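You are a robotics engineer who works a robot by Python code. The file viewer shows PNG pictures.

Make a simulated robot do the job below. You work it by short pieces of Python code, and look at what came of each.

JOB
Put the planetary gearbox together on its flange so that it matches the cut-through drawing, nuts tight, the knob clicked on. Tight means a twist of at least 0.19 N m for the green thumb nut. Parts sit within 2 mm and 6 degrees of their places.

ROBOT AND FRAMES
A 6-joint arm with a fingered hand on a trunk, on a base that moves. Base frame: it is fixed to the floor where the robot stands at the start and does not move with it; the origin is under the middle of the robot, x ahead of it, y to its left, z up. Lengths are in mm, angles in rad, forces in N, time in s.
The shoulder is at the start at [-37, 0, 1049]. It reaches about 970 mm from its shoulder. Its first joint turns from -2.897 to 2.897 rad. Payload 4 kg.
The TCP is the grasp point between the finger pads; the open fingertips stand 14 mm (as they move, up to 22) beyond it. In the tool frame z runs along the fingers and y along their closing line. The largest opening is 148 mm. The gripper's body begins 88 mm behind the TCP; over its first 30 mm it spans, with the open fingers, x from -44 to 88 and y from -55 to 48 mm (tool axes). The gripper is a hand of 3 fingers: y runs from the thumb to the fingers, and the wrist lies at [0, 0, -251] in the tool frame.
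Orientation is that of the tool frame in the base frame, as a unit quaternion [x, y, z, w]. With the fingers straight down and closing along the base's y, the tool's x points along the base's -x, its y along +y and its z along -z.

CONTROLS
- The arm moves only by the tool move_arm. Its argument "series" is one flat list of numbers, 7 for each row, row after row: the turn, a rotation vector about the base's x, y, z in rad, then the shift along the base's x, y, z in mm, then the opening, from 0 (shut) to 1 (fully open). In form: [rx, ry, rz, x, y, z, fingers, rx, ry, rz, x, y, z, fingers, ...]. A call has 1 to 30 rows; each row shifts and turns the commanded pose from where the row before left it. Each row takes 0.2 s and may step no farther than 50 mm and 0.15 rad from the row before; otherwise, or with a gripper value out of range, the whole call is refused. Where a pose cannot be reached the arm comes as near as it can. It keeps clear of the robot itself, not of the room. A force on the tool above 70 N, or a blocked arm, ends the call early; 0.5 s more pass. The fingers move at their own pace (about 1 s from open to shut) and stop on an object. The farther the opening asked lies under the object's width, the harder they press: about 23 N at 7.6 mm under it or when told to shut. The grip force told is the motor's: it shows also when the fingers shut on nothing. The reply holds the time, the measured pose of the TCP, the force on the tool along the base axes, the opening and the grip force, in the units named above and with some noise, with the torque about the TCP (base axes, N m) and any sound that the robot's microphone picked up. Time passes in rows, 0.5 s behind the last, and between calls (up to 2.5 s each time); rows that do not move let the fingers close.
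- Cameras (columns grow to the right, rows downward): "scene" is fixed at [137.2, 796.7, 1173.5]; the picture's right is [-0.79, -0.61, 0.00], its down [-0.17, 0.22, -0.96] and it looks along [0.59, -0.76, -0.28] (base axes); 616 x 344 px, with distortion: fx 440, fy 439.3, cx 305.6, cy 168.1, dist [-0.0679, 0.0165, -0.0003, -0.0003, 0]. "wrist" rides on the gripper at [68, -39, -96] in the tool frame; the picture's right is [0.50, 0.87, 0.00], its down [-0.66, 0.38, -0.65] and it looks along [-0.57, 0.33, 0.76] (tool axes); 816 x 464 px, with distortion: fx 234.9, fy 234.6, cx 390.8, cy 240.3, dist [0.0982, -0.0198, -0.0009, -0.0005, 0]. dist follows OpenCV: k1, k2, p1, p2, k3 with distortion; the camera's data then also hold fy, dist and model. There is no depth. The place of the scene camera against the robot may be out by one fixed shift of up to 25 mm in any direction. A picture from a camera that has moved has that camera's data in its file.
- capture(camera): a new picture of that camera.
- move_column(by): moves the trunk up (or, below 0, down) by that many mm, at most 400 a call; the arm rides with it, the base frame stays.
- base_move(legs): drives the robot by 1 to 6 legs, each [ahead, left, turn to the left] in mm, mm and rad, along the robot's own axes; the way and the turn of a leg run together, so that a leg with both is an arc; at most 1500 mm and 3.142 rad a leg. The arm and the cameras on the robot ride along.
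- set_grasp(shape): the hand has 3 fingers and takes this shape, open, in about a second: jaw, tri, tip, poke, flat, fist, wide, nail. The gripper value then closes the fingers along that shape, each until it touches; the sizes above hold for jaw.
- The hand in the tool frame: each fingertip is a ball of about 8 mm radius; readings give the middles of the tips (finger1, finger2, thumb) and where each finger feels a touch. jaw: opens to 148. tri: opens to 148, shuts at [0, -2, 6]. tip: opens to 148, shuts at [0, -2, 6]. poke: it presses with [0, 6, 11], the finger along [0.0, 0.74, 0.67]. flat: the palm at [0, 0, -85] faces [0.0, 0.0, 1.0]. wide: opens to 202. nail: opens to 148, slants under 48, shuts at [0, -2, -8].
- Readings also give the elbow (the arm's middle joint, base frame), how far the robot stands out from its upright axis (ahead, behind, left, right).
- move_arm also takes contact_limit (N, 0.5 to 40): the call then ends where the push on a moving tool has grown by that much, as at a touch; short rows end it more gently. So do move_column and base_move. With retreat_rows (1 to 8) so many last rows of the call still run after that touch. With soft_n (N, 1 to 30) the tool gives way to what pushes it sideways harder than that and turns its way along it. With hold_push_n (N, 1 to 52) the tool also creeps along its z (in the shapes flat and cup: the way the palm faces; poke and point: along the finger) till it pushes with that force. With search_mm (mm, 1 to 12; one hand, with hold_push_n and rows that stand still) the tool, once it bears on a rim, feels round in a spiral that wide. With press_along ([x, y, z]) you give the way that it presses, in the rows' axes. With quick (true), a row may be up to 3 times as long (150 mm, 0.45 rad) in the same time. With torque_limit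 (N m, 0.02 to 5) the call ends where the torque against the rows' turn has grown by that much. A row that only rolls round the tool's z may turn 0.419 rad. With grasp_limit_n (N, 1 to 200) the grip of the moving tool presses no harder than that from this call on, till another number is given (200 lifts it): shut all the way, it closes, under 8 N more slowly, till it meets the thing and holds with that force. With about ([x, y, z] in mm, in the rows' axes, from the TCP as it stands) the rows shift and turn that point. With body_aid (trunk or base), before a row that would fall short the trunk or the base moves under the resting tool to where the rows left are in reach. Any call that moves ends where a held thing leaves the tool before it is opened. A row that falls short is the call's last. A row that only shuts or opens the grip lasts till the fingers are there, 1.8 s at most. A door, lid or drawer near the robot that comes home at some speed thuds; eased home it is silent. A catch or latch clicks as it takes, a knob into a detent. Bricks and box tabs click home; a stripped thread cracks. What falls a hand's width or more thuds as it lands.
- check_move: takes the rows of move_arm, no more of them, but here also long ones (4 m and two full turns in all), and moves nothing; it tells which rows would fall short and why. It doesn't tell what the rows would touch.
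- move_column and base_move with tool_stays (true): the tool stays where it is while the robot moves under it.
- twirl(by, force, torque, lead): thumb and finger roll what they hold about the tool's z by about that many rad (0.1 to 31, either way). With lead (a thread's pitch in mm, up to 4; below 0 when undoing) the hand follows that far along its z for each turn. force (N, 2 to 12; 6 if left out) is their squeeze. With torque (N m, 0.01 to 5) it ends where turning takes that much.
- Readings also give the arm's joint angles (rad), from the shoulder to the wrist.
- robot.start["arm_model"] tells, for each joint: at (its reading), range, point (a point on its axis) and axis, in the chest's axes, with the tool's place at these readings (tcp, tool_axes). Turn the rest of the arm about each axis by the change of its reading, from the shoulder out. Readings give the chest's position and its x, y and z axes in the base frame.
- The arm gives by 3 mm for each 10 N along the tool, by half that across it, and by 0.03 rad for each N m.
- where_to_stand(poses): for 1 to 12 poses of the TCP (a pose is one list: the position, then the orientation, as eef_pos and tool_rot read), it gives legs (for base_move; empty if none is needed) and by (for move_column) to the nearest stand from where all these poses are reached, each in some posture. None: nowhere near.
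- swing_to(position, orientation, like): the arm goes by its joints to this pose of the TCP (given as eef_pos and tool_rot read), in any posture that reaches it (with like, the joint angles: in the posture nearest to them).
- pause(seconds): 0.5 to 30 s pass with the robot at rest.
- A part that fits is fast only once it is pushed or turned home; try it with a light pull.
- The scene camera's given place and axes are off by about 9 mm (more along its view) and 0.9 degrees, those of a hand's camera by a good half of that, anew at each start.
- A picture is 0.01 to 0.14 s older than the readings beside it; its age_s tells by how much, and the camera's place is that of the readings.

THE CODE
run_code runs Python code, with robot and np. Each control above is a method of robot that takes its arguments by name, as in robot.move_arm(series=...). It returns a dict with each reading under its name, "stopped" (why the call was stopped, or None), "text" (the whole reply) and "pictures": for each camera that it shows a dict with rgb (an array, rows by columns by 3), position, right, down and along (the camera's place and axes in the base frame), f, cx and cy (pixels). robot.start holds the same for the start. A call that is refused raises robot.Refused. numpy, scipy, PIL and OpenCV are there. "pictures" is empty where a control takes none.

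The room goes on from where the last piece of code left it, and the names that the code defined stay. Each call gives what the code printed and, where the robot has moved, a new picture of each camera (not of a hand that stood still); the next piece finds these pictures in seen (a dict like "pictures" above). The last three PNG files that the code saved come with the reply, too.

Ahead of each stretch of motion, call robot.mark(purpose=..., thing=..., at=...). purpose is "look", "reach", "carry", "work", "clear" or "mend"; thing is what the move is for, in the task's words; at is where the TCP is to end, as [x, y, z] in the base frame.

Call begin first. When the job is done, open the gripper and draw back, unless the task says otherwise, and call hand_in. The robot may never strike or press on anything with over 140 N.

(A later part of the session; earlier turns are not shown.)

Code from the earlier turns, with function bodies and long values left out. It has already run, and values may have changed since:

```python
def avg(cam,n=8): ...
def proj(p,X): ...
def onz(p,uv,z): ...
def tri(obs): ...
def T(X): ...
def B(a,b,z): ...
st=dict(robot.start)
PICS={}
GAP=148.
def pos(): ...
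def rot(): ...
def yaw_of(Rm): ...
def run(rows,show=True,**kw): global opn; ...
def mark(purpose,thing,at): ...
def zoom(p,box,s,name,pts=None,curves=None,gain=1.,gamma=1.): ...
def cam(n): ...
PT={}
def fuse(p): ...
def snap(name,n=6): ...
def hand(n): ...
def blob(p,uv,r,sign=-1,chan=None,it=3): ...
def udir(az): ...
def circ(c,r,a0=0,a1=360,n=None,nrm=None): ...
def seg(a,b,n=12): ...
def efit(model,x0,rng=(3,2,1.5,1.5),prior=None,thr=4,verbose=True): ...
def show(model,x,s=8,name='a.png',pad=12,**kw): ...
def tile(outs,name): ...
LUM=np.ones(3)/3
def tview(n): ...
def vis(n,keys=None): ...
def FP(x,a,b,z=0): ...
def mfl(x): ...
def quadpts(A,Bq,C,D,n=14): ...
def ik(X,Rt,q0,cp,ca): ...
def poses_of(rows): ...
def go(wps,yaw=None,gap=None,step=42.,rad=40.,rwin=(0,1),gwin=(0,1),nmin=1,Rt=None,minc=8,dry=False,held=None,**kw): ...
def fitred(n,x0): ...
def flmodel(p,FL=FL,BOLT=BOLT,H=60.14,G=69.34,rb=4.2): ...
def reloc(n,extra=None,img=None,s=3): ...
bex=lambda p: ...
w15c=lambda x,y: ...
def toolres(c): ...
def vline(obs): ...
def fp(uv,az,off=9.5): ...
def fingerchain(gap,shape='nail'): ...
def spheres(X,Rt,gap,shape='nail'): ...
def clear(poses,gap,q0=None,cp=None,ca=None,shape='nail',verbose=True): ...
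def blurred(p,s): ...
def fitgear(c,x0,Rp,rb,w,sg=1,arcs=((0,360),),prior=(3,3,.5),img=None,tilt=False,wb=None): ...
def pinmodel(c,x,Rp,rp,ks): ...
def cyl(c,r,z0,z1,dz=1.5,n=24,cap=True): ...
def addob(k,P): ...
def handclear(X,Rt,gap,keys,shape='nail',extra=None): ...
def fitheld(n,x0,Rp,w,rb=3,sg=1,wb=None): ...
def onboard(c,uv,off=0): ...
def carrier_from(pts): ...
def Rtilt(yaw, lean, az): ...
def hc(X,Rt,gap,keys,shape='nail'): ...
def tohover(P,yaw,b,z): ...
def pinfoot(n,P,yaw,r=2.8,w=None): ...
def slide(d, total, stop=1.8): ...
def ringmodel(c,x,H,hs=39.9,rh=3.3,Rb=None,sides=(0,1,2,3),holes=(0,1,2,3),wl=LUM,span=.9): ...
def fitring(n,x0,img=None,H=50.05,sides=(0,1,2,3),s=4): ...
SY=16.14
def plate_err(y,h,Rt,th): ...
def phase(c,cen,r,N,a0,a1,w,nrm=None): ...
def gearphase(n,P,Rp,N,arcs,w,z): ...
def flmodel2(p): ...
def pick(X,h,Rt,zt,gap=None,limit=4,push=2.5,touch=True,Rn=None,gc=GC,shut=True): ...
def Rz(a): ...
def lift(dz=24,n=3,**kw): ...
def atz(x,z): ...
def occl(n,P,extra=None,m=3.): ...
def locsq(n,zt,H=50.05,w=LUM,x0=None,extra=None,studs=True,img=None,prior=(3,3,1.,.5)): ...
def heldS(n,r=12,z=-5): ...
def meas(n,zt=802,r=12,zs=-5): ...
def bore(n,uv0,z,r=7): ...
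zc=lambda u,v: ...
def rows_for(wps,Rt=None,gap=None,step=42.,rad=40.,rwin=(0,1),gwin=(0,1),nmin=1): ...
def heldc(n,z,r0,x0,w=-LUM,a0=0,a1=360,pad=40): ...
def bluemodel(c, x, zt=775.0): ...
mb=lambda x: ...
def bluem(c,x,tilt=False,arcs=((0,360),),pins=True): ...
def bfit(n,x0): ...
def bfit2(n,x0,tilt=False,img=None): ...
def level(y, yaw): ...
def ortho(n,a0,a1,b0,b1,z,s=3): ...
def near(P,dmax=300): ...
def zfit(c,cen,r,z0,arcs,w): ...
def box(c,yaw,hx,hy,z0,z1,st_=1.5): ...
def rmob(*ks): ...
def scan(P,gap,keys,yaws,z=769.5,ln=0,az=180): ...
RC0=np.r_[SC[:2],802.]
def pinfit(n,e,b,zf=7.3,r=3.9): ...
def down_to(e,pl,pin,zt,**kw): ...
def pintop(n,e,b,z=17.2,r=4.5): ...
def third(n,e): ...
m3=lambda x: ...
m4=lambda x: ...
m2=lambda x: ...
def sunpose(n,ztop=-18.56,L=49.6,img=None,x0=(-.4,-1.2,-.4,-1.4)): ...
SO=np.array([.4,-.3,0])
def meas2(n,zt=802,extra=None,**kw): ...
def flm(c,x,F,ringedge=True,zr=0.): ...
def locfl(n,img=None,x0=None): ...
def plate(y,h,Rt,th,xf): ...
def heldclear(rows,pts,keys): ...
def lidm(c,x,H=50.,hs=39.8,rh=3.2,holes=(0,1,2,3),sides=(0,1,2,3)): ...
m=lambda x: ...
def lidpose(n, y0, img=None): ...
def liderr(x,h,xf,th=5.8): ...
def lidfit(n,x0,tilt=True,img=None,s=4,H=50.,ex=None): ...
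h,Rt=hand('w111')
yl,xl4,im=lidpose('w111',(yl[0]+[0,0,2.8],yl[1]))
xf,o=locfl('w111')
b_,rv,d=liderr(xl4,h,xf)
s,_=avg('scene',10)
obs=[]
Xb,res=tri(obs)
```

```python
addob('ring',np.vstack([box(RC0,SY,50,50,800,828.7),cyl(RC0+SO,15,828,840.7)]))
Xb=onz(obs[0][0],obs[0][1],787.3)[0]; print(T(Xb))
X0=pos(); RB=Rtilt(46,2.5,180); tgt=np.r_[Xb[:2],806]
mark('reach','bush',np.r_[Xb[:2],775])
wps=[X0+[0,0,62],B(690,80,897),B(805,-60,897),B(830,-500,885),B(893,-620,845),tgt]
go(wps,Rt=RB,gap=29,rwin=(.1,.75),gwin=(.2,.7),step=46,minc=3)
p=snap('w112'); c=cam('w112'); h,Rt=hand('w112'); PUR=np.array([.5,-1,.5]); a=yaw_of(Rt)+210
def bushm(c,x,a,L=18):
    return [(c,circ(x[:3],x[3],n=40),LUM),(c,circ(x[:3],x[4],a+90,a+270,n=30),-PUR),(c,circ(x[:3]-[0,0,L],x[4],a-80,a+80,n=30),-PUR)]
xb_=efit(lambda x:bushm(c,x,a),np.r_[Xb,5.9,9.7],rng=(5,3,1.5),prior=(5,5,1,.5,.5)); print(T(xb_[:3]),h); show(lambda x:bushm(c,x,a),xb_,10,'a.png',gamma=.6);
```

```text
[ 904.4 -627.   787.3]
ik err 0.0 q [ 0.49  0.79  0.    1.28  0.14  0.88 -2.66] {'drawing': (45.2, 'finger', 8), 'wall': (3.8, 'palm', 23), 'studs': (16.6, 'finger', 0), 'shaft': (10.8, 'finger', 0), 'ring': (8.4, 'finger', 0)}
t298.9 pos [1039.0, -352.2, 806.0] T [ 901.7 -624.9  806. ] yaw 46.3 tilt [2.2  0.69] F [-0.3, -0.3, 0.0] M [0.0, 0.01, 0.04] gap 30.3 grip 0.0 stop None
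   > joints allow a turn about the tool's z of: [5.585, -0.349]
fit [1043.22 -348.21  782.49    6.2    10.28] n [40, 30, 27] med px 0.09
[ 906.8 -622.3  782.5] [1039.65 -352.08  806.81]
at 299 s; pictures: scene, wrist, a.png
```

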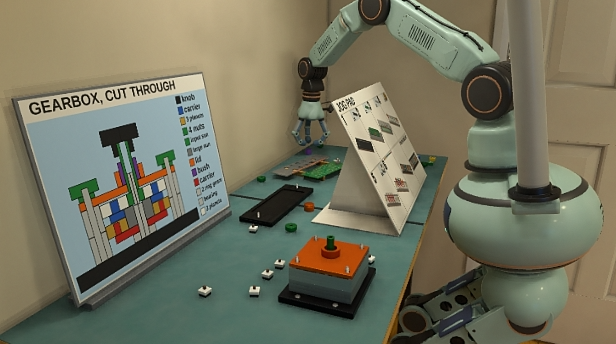

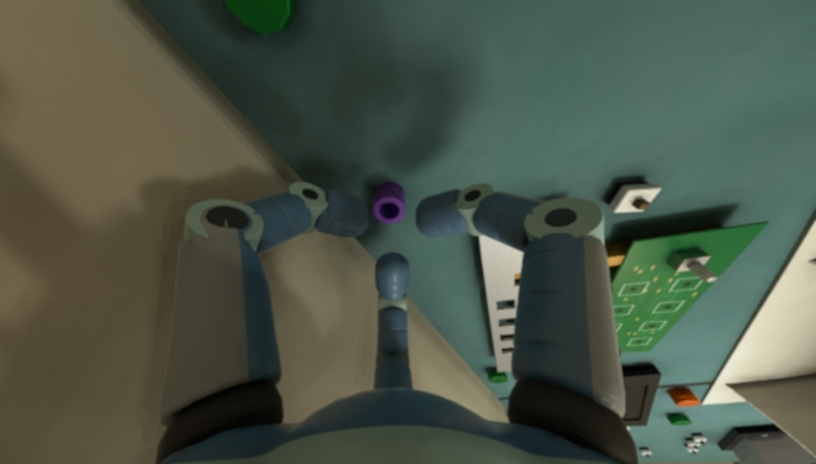

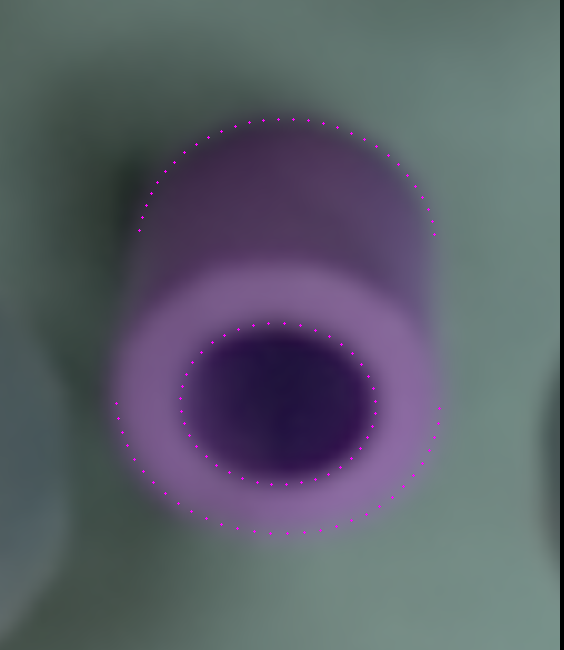

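```python
m=lambda x:bushm(c,x,a,L=x[2]-769.5)
xb_=efit(m,np.r_[Xb,5.9,9.7],rng=(5,3,1.5),prior=(5,5,3,1,1)); print(T(xb_[:3]),xb_[2]-769.5,xb_[3:],T(h))
print(handclear(np.r_[xb_[:2],775],RB,29,['wall']),handclear(np.r_[xb_[:2],775],Rtilt(46,3,180),29,['wall']))
```

```text
fit [1042.34 -351.05  786.67    5.99    9.97] n [40, 30, 27] med px 0.10
[ 905.2 -624.8  786.7] 17.170304441340136 [5.99 9.97] [ 902.3 -625.   806.8]
{'wall': 3.0} {'wall': 3.8}
at 299 s; pictures: none, as the robot has not moved
```

```python
RB=Rtilt(46,3,180); Xg=np.r_[xb_[:2],783.3]
gcz=np.array([0,-.6,-8.5])
r=pick(Xg,h,Rt,774.7,gap=28,touch=False,shut=False,Rn=RB,gc=gcz)
p=snap('w113'); c=cam('w113'); h,Rt=hand('w113')
m=lambda x:bushm(c,np.r_[x[:3],5.95,9.9],a,L=17.2)
xb2=efit(m,xb_[:3],rng=(4,3,1.5),prior=(5,5,.5)); print('top in tool',Rt.T@(xb2-h),'grip point',Rt.T@(xb2-[0,0,3.5]-h)); show(m,xb2,10,'a.png',gamma=.6);
```

```text
correct [2.68 1.57] down -32.114751377566336 turn [ 0.16 -0.61 -0.23]
t300.7 pos [1043.0, -351.2, 775.0] T [ 905.8 -625.1  775. ] yaw 46.2 tilt [2.68 1.02] F [0.2, 0.2, -1.0] M [0.02, 0.01, 0.01] gap 28.0 grip 0.1 stop None
   > joints allow a turn about the tool's z of: [5.585, -0.349]
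fit [1042.04 -352.59  787.69] n [40, 30, 20] med px 0.19
top in tool [  0.67  -0.3  -12.43] grip point [ 0.83 -0.22 -8.93]
at 301 s; pictures: scene, wrist, a.png
```

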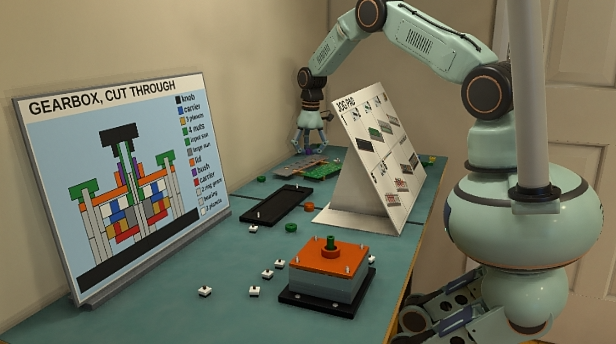

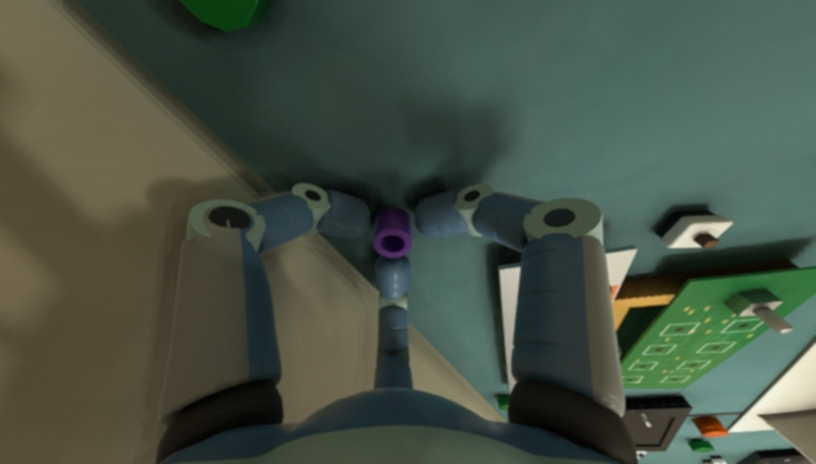

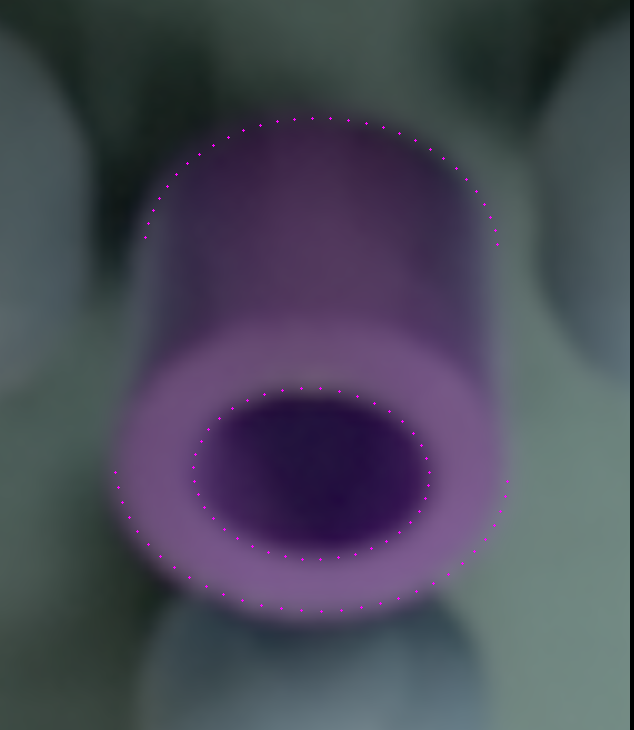

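```python
run([[0,0,0,0,0,0,0]]*2,grasp_limit_n=5); print(st['fingertips'])
def bushpose(n,x0,img=None,L=17.2):
    # x: top xyz, bottom xy in the tool frame
    t=tview(n)
    def m(x):
        top=x[:3]; bot=np.r_[x[3:5],x[2]+L]; ax=(bot-top)/L
        return [(t,circ(top,5.95,n=40,nrm=ax),-LUM),(t,circ(top,9.9,60,120,nrm=ax),PUR),(t,circ(top,9.9,180,240,nrm=ax),PUR),(t,circ(bot,9.9,-65,5,n=20,nrm=ax),PUR)]
    x=efit(m,x0,rng=(4,3,1.5),prior=(3,3,.3,3,3)); print('axis deg',np.degrees((x[3:5]-x[:2])/L)); return x,show(m,x,8,img,gamma=.6,pad=20)
tp=Rt.T@(xb2-h); bt=Rt.T@(xb2-[0,0,17.2]-h); x0=np.r_[tp-[0,0,0],bt[:2]]; print(x0)
y3,o3=bushpose('w113',x0); p=snap('w114'); yb,o=bushpose('w114',x0); tile([o3,o],'a.png');
```

```text
t301.9 pos [1042.9, -351.2, 775.1] T [ 905.7 -625.1  775.1] yaw 46.2 tilt [2.68 1.02] F [0.5, 0.2, 0.1] M [0.01, 0.02, -0.03] gap 16.7 grip 3.8 stop None
   > mean force: [0.51, 0.01, 0.38]
   > touch: [[8.5, 3.6, -8.2], [-7.9, 6.1, -9.5], [2.3, -9.4, -8.6]]
   > joints allow a turn about the tool's z of: [5.585, -0.349]
[[13.6, 8.0, -7.7], [-13.9, 8.0, -8.4], [-0.5, -16.6, -9.1]]
[  0.67  -0.3  -12.43   1.46   0.08]
fit [  0.72  -0.27 -12.46   1.53  -0.37] n [40, 10, 10, 17] med px 0.11
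axis deg [ 2.71 -0.31]
fit [  0.55  -0.19 -12.5    1.13  -0.18] n [40, 10, 10, 0] med px 0.14
axis deg [1.92 0.03]
at 302 s; pictures: scene, wrist, a.png
```

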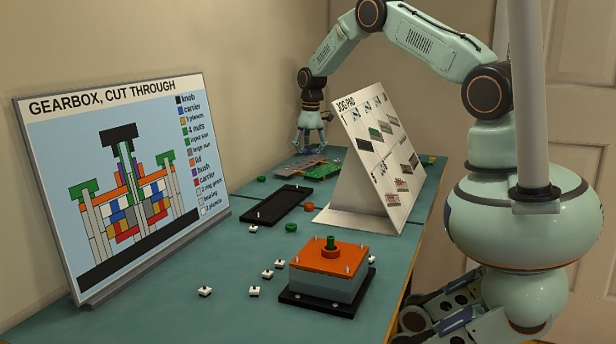

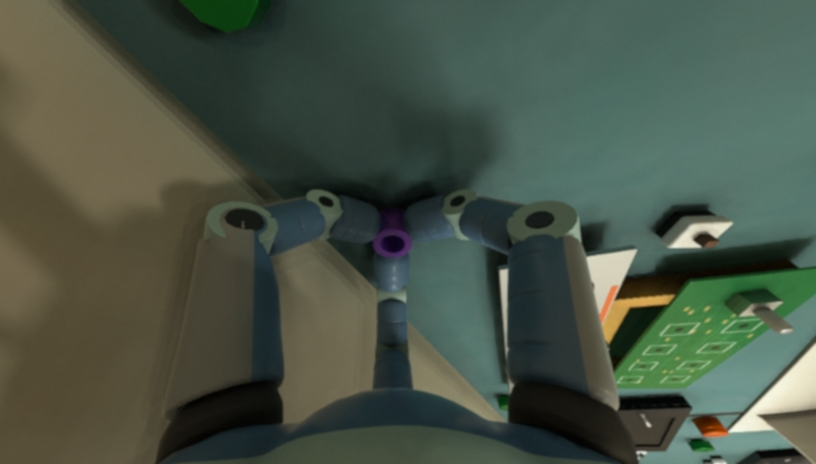

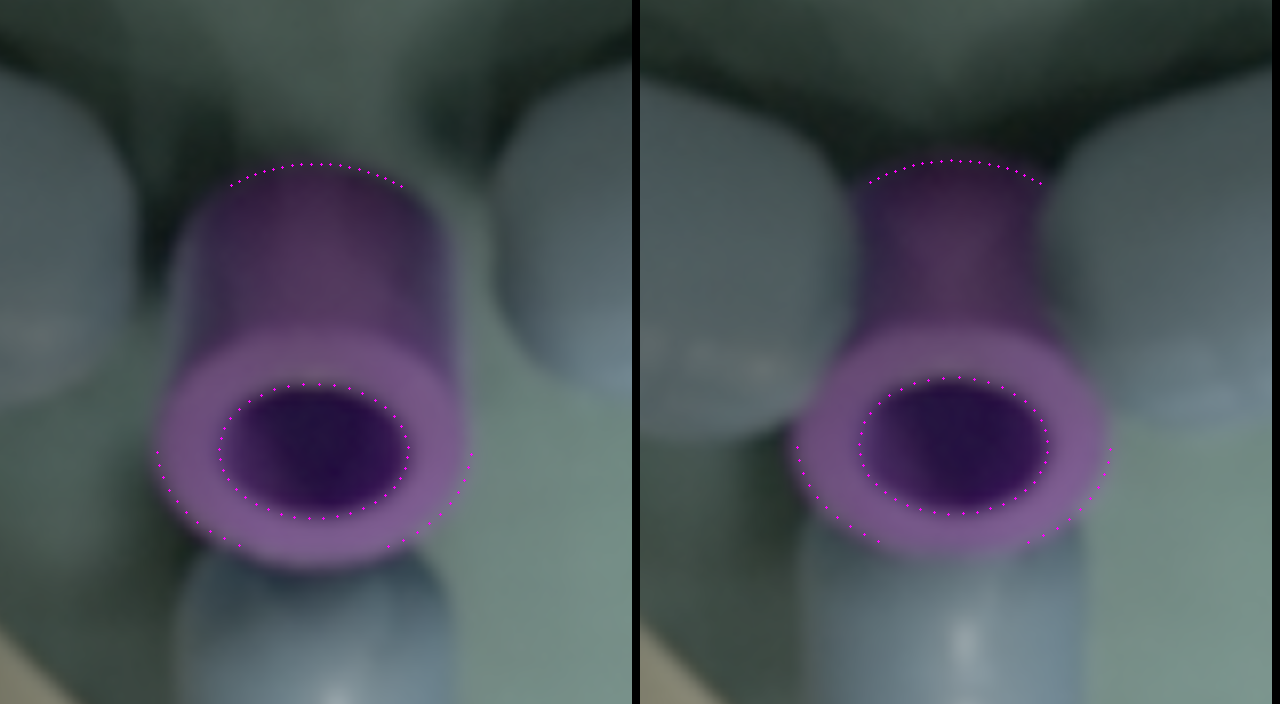

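```python
c=cam('w111'); yl_,x111,_=lidpose('w111',yl); uv=blob(c,proj(c,np.r_[x111[:2],x111[2]+31.1])[0],8,sign=-1,chan=(0,1,0))
print('tube top rel lid',[np.round(onz(c,uv,x111[2]+z)[0]-x111[:3],2) for z in (30.5,31.1,31.7)])
LC0=RC0+[.04,-.57,26.8]
def loclid(n,img=None,ex=None):
    h,Rt=hand(n); c=cam(n); RG=np.array([1,-1.,0]); R1=np.array([1,0,0.]); x0=np.r_[LC0,16.17]
    ex=np.array([[*(LC0+[0,0,5]),16],[*(LC0+[0,0,20]),8],[*(h+Rt@[0,0,-5]),12]]+([] if ex is None else ex))
    def raw(x):
        o=[]
        for k in range(4):
            u=udir(x[3]+90*k); v=udir(x[3]+90*k+90); near_=(c['position']-x0[:3])@u>50
            o.append((seg(x[:3]+50*u-46*v,x[:3]+50*u+46*v,40),-(R1 if near_ else RG)))
        return o
    ms=[~occl(n,P,ex,m=2.) for (P,_),_w in raw(x0)]
    m=lambda x:[(c,(P[k],Tn[k]),w_) for ((P,Tn),w_),k in zip(raw(x),ms) if k.sum()>1]
    x=efit(m,x0,rng=(6,3,2,1.5),thr=6,prior=(4,4,1.5,.5)); return x,show(m,x,4,img)
xq,_=loclid('w111'); print(xq-x111[:4])
R_=rot(); bb=np.r_[yb[3:5],4.7]; X0=pos(); tgt=np.r_[(RC0+SO-R_@bb)[:2],871]
mark('carry','bush',np.r_[tgt[:2],840])
wps=[X0+B(-3,0,50),B(830,-500,885),B(805,-60,900),B(670,80,905),tgt+[0,0,28],tgt]
go(wps,held=17,step=46,minc=3)
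p=snap('w115'); h,Rt=hand('w115'); xl5,im=loclid('w115'); yb,o=bushpose('w115',yb); tile([im,o],'a.png')
pl=h+Rt@np.r_[yb[3:5],yb[2]+17.2]-xl5[:3]; print('bush bottom rel lid',pl,'top',h+Rt@yb[:3]-xl5[:3])
```

```text
fit [510.04 274.91 827.99  16.17   0.     0.  ] n [19, 11, 24, 11, 28, 37, 8, 32] med px 0.10
tube top rel lid [array([-0.13,  1.07, 30.5 ]), array([ 0.32,  0.62, 31.1 ]), array([ 0.77,  0.18, 31.7 ])]
fit [510.04 274.93 827.96  16.15] n [19, 24, 27, 36] med px 0.10
[ 0.    0.02 -0.03 -0.02]
ik err 0.0 q [-1.17  0.51  0.    1.78 -0.3   0.78 -0.72] {'card': (35.9, 'cam', 16), 'wall': (4.1, 'palm', 0), 'studs': (43.2, 'finger', 22), 'shaft': (12.6, 'finger', 22), 'ring': (28.5, 'finger', 22)}
t306.9 pos [510.6, 275.6, 872.1] T [566.8 124.2 872.1] yaw 46.2 tilt [2.72 0.91] F [-0.6, 0.6, 0.4] M [0.02, -0.01, -0.01] gap 17.0 grip 5.2 stop None
   > touch: [[7.7, 3.1, -8.4], [-8.3, 6.2, -8.8], [1.0, -9.5, -9.0]]
   > joints allow a turn about the tool's z of: [3.665, -2.269]
fit [509.43 275.48 829.48  16.14] n [11, 35, 40] med px 0.09
fit [  1.05  -0.93 -14.01   2.36  -1.08] n [40, 10, 9, 16] med px 0.10
axis deg [ 4.37 -0.51]
bush bottom rel lid [-0.08 -1.9  39.08] top [-0.11 -1.12 56.32]
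at 307 s; pictures: scene, wrist, a.png
```

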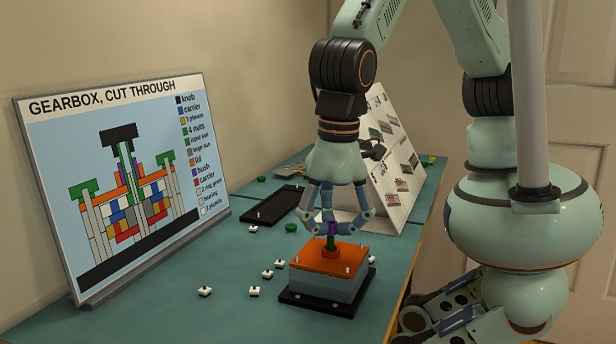

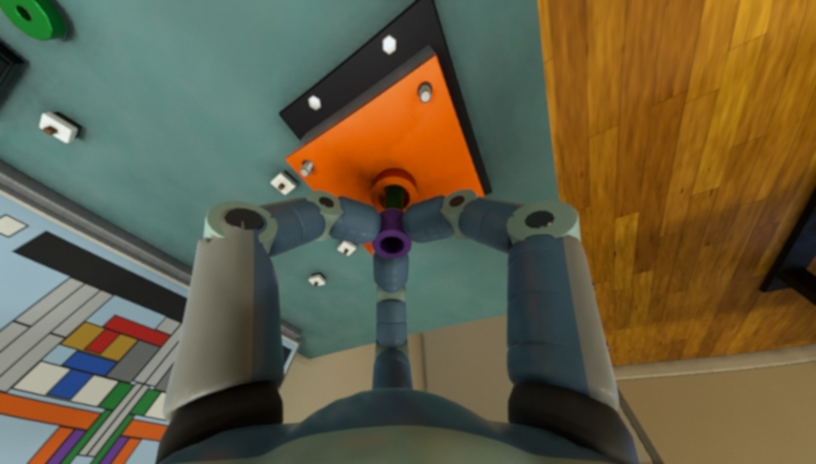

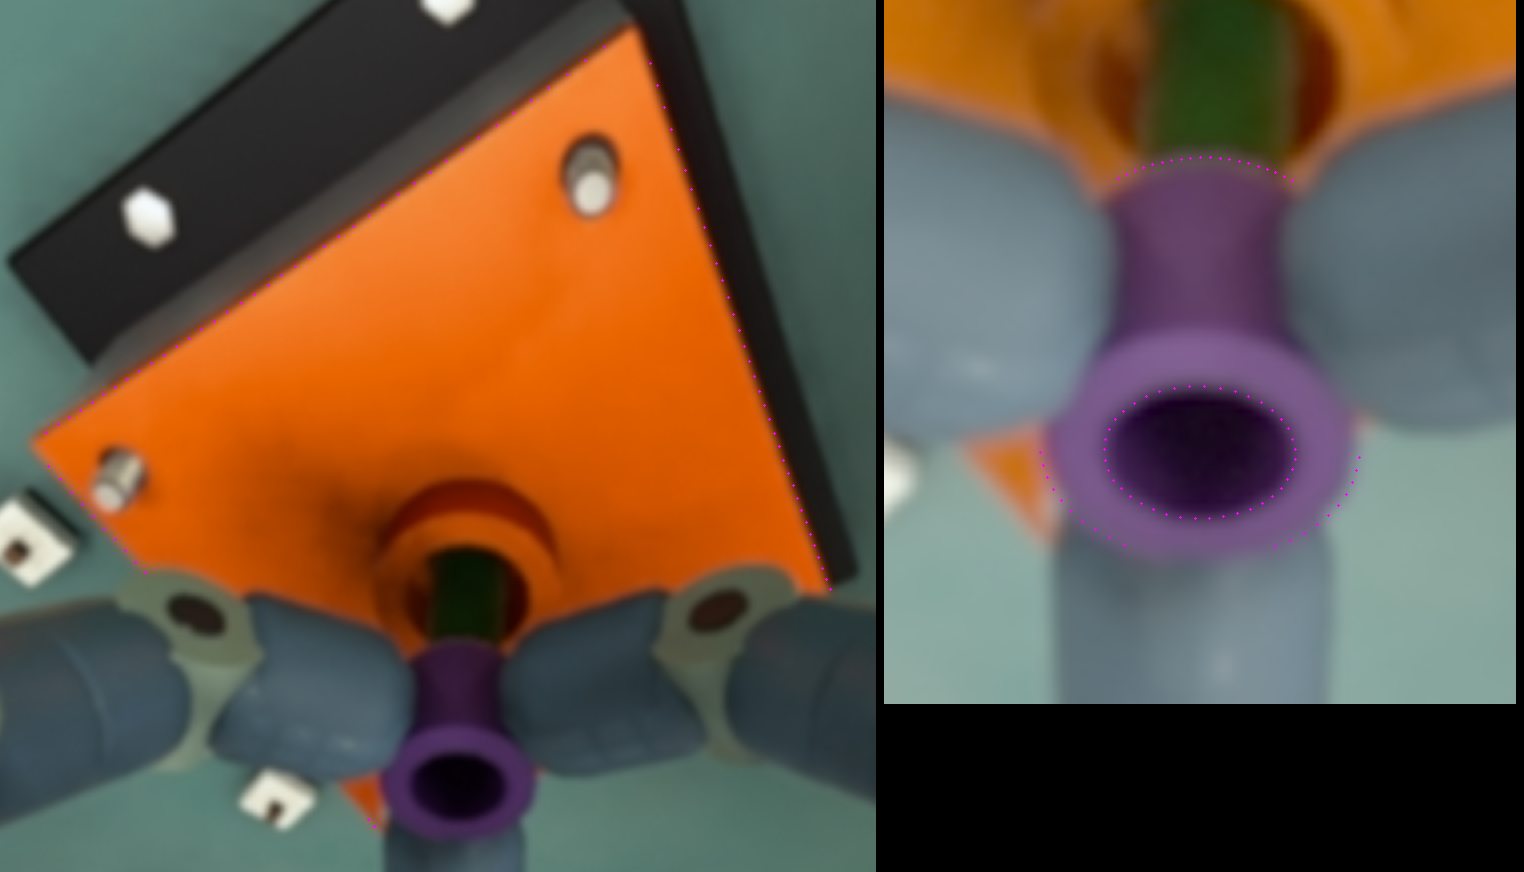

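```python
def bushpose(n,x0,img=None,L=17.2,zt=-12.5):
    t=tview(n)
    def m(x):
        top=np.r_[x[:2],zt]; bot=np.r_[x[2:4],zt+L]; ax=(bot-top)/L
        return [(t,circ(top,x[4],n=40,nrm=ax),-LUM),(t,circ(bot,9.9,-60,0,n=20,nrm=ax),PUR)]
    x=efit(m,np.r_[x0[:4],5.95],rng=(4,3,1.5),prior=(3,3,.6,.6,.3)); print('axis deg',np.degrees((x[2:4]-x[:2])/L)); return np.r_[x[:2],zt],np.r_[x[2:4],zt+L],show(m,x,8,img,gamma=.6,pad=20)
for n in ('w113','w114','w115'): tp,bt,o=bushpose(n,[.55,-.2,1.3,.1])
c=cam('w115'); a=yaw_of(Rt)+210; v=udir(a+90)
def tubem(x): 
    P0_=xl5[:3]+x[0]*v; return [(c,seg(P0_+x[1]*v+[0,0,14],P0_+x[1]*v+[0,0,26],14),None),(c,seg(P0_-x[1]*v+[0,0,14],P0_-x[1]*v+[0,0,26],14),None)]
tx=efit(tubem,[0,5.8],rng=(3,2,1.5)); print('tube lateral',tx, 'expected',np.array([.45,.5,0])@v, v)
print('top',h+Rt@tp-xl5[:3],'bottom',h+Rt@bt-xl5[:3])
```

```text
fit [ 0.8  -0.25  1.83  0.01  5.93] n [40, 19] med px 0.10
axis deg [3.43 0.86]
fit [ 0.6  -0.17  1.64  0.08  5.99] n [40, 0] med px 0.06
axis deg [3.47 0.85]
fit [-0.08 -0.23  1.73 -0.46  6.11] n [40, 19] med px 0.11
axis deg [ 6.04 -0.77]
fit [0.22 5.95] n [10, 11] med px 0.39
tube lateral [0.22 5.95] expected 0.31722305857338895 [ 0.97 -0.24  0.  ]
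top [ 0.23  0.2  54.84] bottom [-0.03 -1.   37.59]
at 307 s; pictures: none, as the robot has not moved
```

```python
TU=np.array([.4,.5,31.1]); bt=np.array([1.35,-.2,4.6]); pl=h+Rt@bt-xl5[:3]; d=TU[:2]-pl[:2]; print(pl,d)
run([[0,0,0,*d,-3.,0],[0,0,0,0,0,TU[2]+1.6-pl[2]+3,0]],contact_limit=1.8)
p=snap('w116'); h,Rt=hand('w116'); xl5,im=loclid('w116'); tp,_b,o=bushpose('w116',[.2,-.2,1.3,-.1]); pl=h+Rt@bt-xl5[:3]; d=TU[:2]-pl[:2]; print(pl,d)
if np.linalg.norm(d)<1.3 and not st['stopped']:
    run([[0,0,0,*(d*.8),-.9,0]]+[[0,0,0,0,0,-1.1,0]]*3+[[0,0,0,0,0,-1.8,0]]*2,contact_limit=1.8)
    p=snap('w117'); h,Rt=hand('w117'); xl5,im=loclid('w117'); tp,_b,o=bushpose('w117',[.2,-.2,1.3,-.1]); pl=h+Rt@bt-xl5[:3]; print(pl)
tile([im,o],'a.png');
```

```text
[ 0.05 -0.54 37.7 ] [0.35 1.04]
t307.6 pos [511.5, 276.0, 867.0] T [567.8 124.3 867. ] yaw 46.2 tilt [2.68 1.02] F [1.6, -0.3, -0.6] M [-0.02, -0.03, -0.01] gap 17.5 grip 5.1 stop None
   > touch: [[8.7, 4.2, -8.4], [-7.6, 6.2, -8.7], [1.7, -10.1, -8.5]]
   > joints allow a turn about the tool's z of: [3.665, -2.269]
fit [509.29 274.63 828.8   16.1 ] n [13, 33, 40] med px 0.09
fit [ 0.22 -0.19  1.42 -0.07  6.17] n [40, 18] med px 0.10
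axis deg [3.98 0.39]
[ 1.5   0.28 33.75] [-1.1   0.22]
t309.2 pos [510.2, 275.1, 863.5] T [566.3 123.8 863.5] yaw 46.2 tilt [2.83 0.96] F [-0.7, -0.7, 2.0] M [-0.01, -0.04, -0.02] gap 17.4 grip 5.1 stop stopped in row 5: the force on the tool changed by as much as was asked; the commanded pose now lies on the row's line, as far along as the tool got
   > touch: [[8.4, 4.2, -9.4], [-6.7, 6.1, -8.8], [2.2, -10.6, -9.2]]
   > joints allow a turn about the tool's z of: [3.665, -2.269]
   > stopped in row 5: the force on the tool changed by as much as was asked; the commanded pose now lies on the row's line, as far along as the tool got
fit [509.89 274.59 829.02  16.17] n [13, 32, 40] med px 0.01
fit [ 0.12  0.14  1.02 -0.32  6.19] n [40, 20] med px 0.14
axis deg [ 3.02 -1.52]
[-0.36 -0.37 30.36]
at 309 s; pictures: scene, wrist, a.png
```

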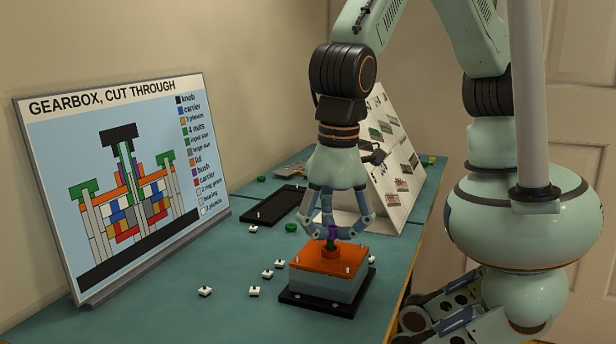

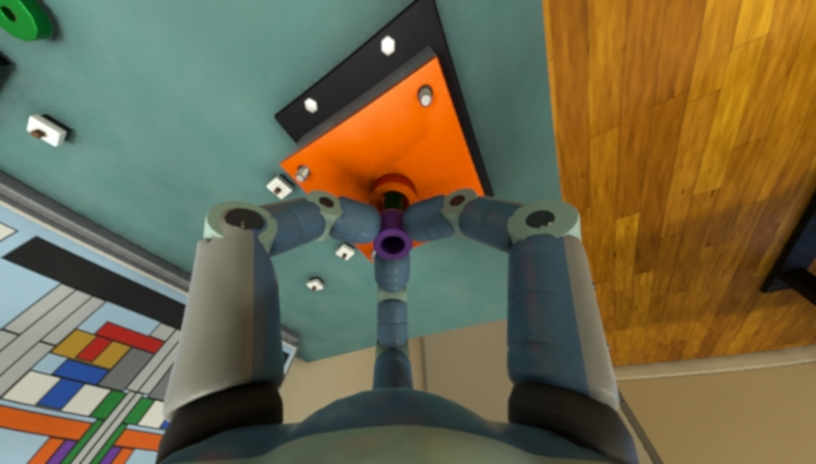

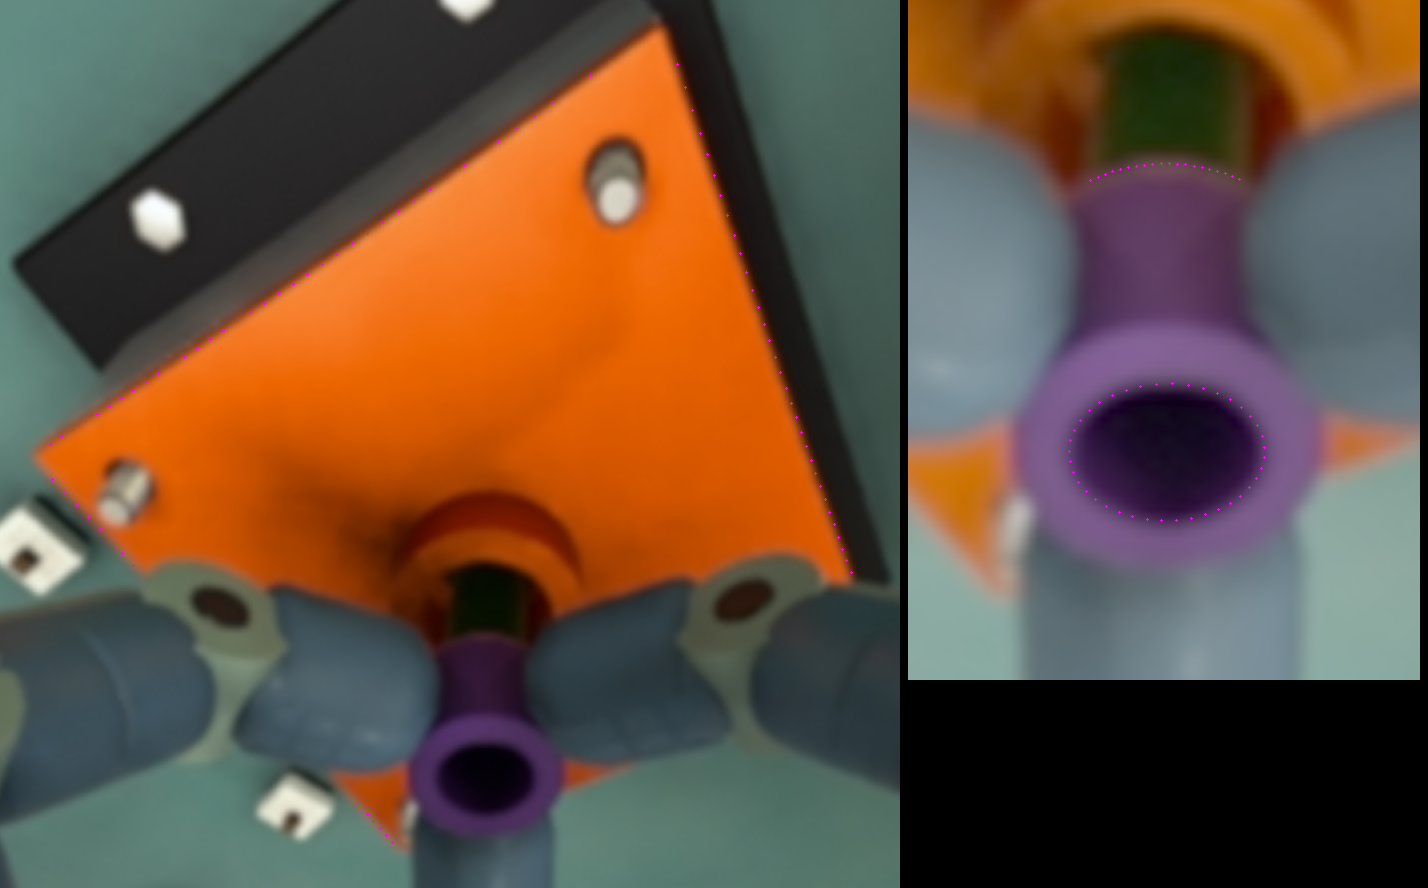

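```python
run([[0,0,0,.4,.45,0,0],[0,0,0,.4,.45,-.2,0]]+[[0,0,0,0,0,-.9,0]]*3+[[0,0,0,0,0,-1.5,0]],contact_limit=2.5)
p=snap('w118'); h,Rt=hand('w118'); xl5,im=loclid('w118'); tp,_b,o=bushpose('w118',[.2,-.2,1.3,-.1]); pl=h+Rt@bt-xl5[:3]; print(pl); tile([im,o],'a.png');
```

```text
t310.8 pos [511.8, 276.0, 859.0] T [568.  124.2 859. ] yaw 46.2 tilt [2.83 0.96] F [0.2, 0.3, 0.2] M [0.03, -0.04, 0.02] gap 17.2 grip 5.1 stop None
   > touch: [[8.6, 3.5, -8.6], [-8.2, 5.8, -9.6], [1.7, -10.2, -9.0]]
   > joints allow a turn about the tool's z of: [3.665, -2.269]
fit [509.55 274.3  829.36  16.09] n [15, 32, 40] med px 0.07
fit [ 0.17  0.02  1.55 -0.34  6.15] n [40, 20] med px 0.10
axis deg [ 4.6  -1.18]
[ 0.95  1.2  25.97]
at 311 s; pictures: scene, wrist, a.png
```

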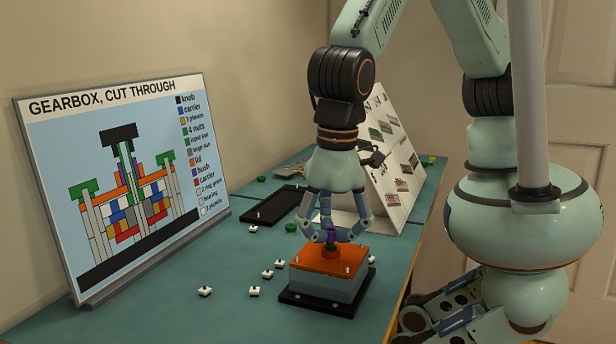

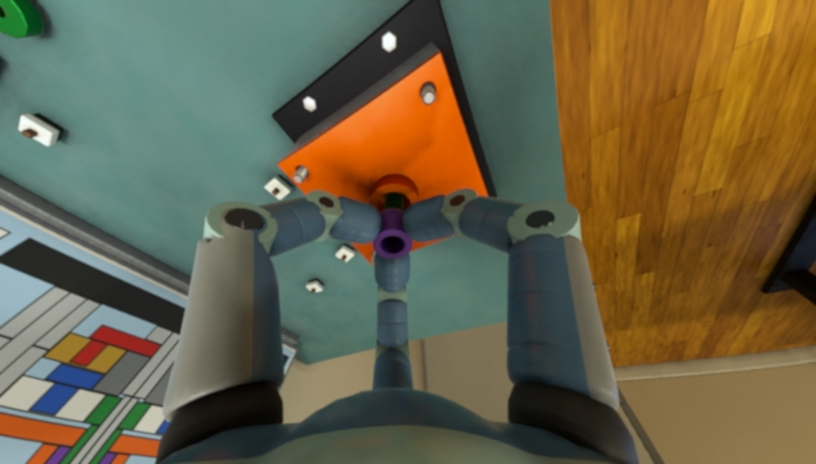

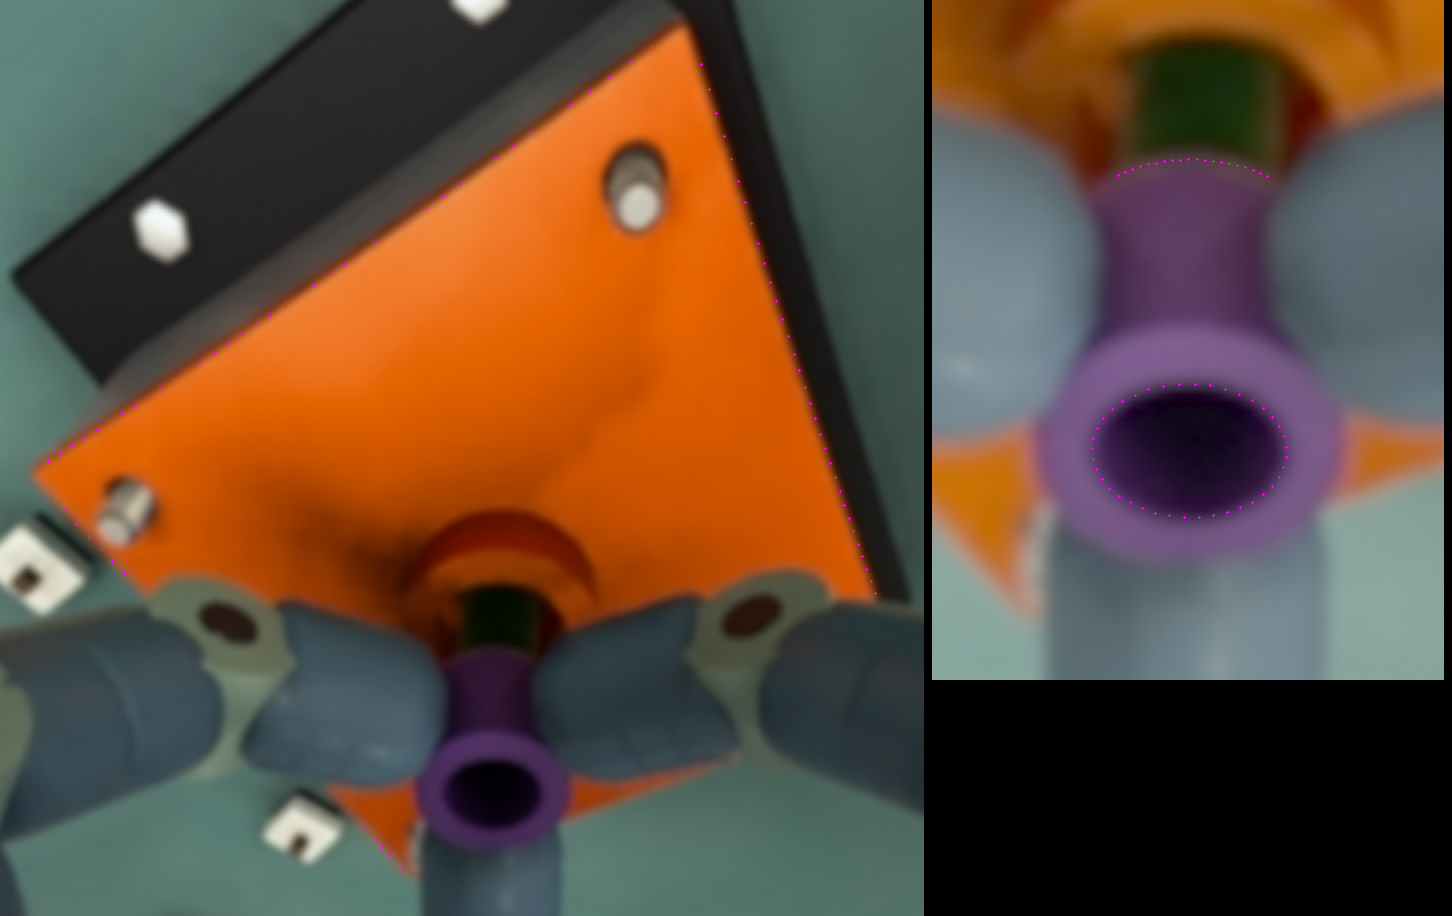

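```python
run([[0,0,0,-.5,-.6,-4,0],[0,0,0,-.2,-.25,-5,0],[0,0,0,0,0,-3.3,0]]+[[0,0,0,0,0,-1.1,0]]*7,contact_limit=2.2)
p=snap('w119'); h,Rt=hand('w119'); xl5,im=loclid('w119'); tp,_b,o=bushpose('w119',[.2,-.2,1.3,-.1]); pl=h+Rt@bt-xl5[:3]; print(pl); tile([im,o],'a.png');
```

```text
t312.9 pos [509.3, 275.1, 845.1] T [565.4 124.1 845.1] yaw 46.2 tilt [2.78 1.06] F [-1.2, 0.1, 0.9] M [0.01, -0.03, 0.0] gap 17.2 grip 5.3 stop stopped in row 8: the force on the tool changed by as much as was asked; the commanded pose now lies on the row's line, as far along as the tool got
   > touch: [[9.4, 3.6, -9.1], [-8.0, 4.6, -8.7], [1.2, -10.7, -9.2]]
   > joints allow a turn about the tool's z of: [3.665, -2.269]
   > stopped in row 8: the force on the tool changed by as much as was asked; the commanded pose now lies on the row's line, as far along as the tool got
fit [508.78 274.36 828.45  16.12] n [20, 17, 26, 40] med px 0.10
fit [ 0.54 -0.03  3.65  0.31  6.38] n [35, 0] med px 0.11
axis deg [10.36  1.13]
[ 0.09 -0.39 11.66]
at 313 s; pictures: scene, wrist, a.png
```

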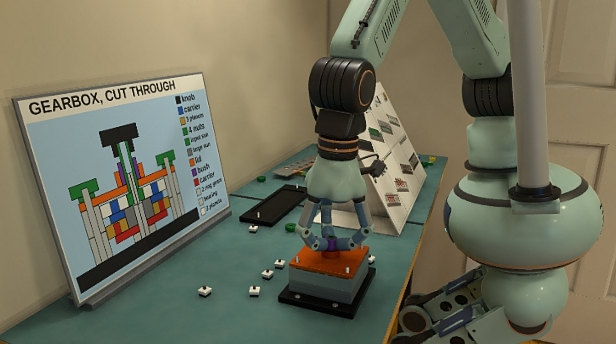

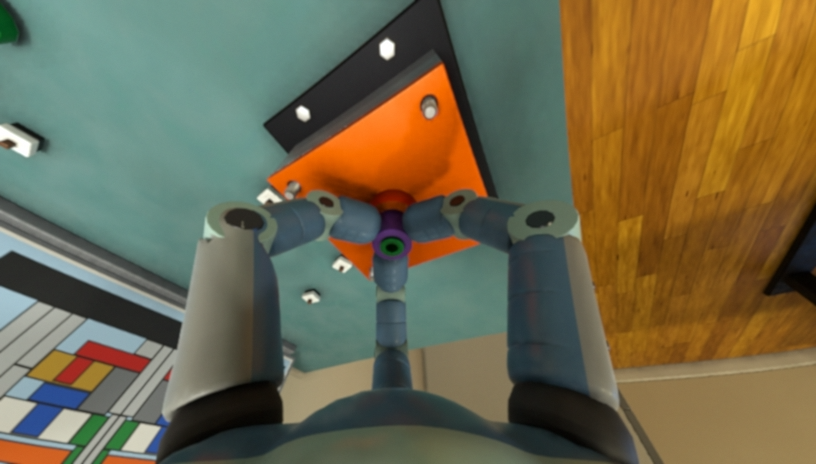

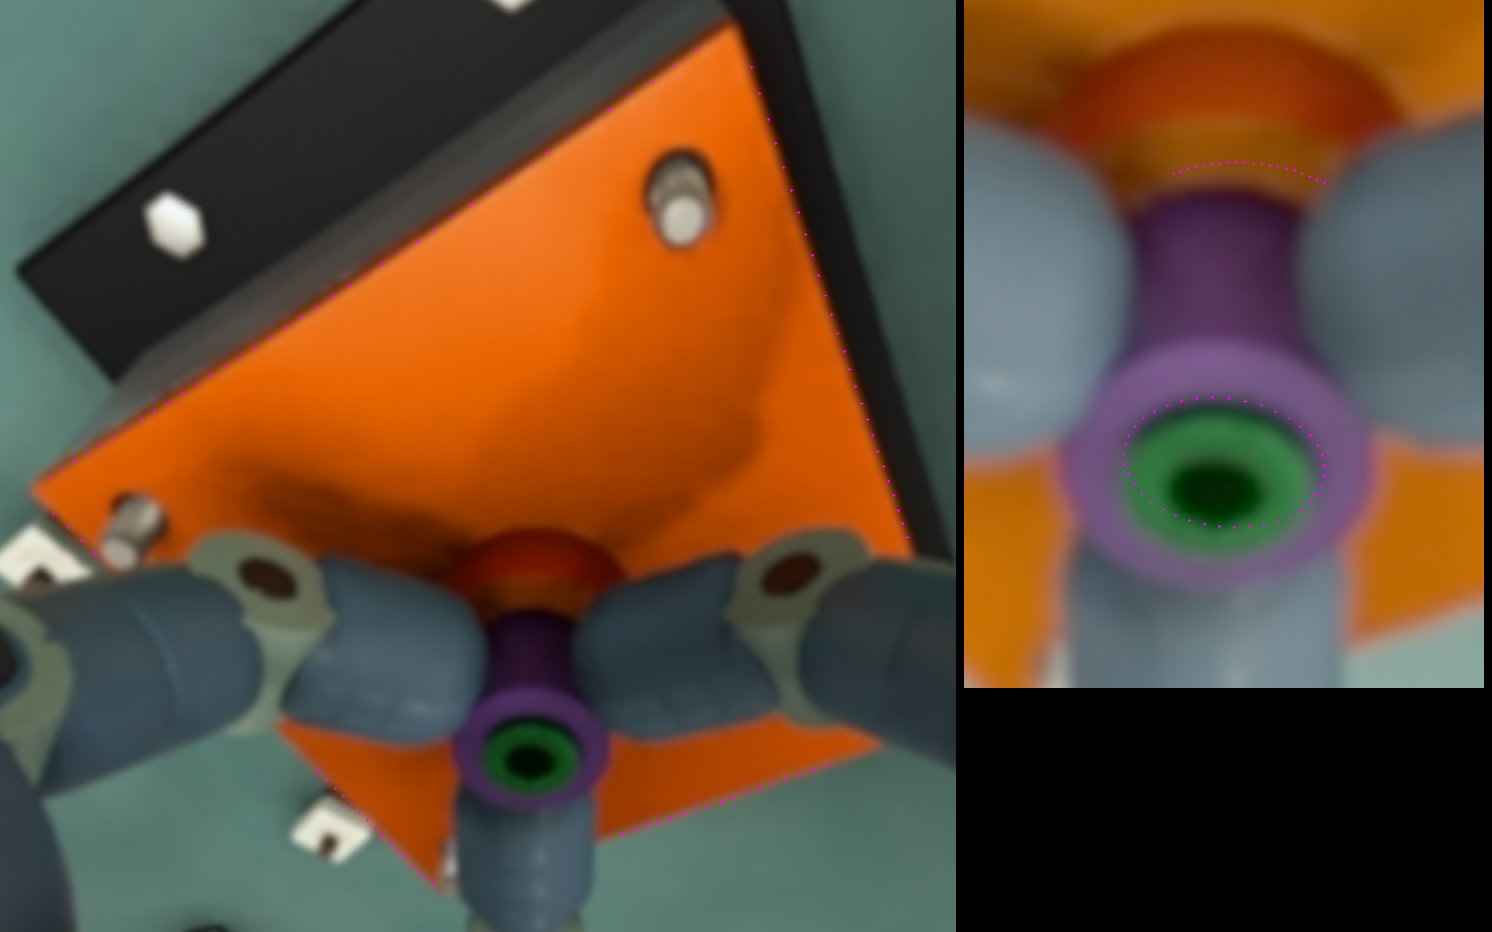

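```python
mark('work','bush',pos()+[0,.5,-4])
run([[0,0,0,0,.5,-.3,0]]+[[0,0,0,0,0,-.9,0]]*4,contact_limit=5.)
p=snap('w120'); h,Rt=hand('w120'); xl5,im=loclid('w120'); pl=h+Rt@bt-xl5[:3]; print(pl,st['fingertips'])
tile([zoom(PICS[n],(355,180,430,275),9,None,gamma=.6) for n in ('w119','w120')],'a.png');
```

```text
t314.8 pos [510.3, 274.9, 843.2] T [566.3 123.6 843.2] yaw 46.2 tilt [2.83 0.96] F [0.4, -0.8, 1.6] M [0.01, 0.05, -0.01] gap 18.1 grip 5.1 stop stopped in row 5: the force on the tool changed by as much as was asked; the commanded pose now lies on the row's line, as far along as the tool got
   > touch: [[9.2, 3.9, -9.3], [-7.9, 5.8, -10.2], [1.5, -10.3, -8.5]]
   > joints allow a turn about the tool's z of: [3.665, -2.269]
   > stopped in row 5: the force on the tool changed by as much as was asked; the commanded pose now lies on the row's line, as far along as the tool got
fit [508.75 274.53 828.3   16.1 ] n [21, 17, 26, 40] med px 0.10
[ 0.3  -0.32 10.89] [[14.4, 6.4, -9.3], [-13.1, 7.0, -9.5], [-0.5, -16.6, -9.1]]
at 315 s; pictures: scene, wrist, a.png
```

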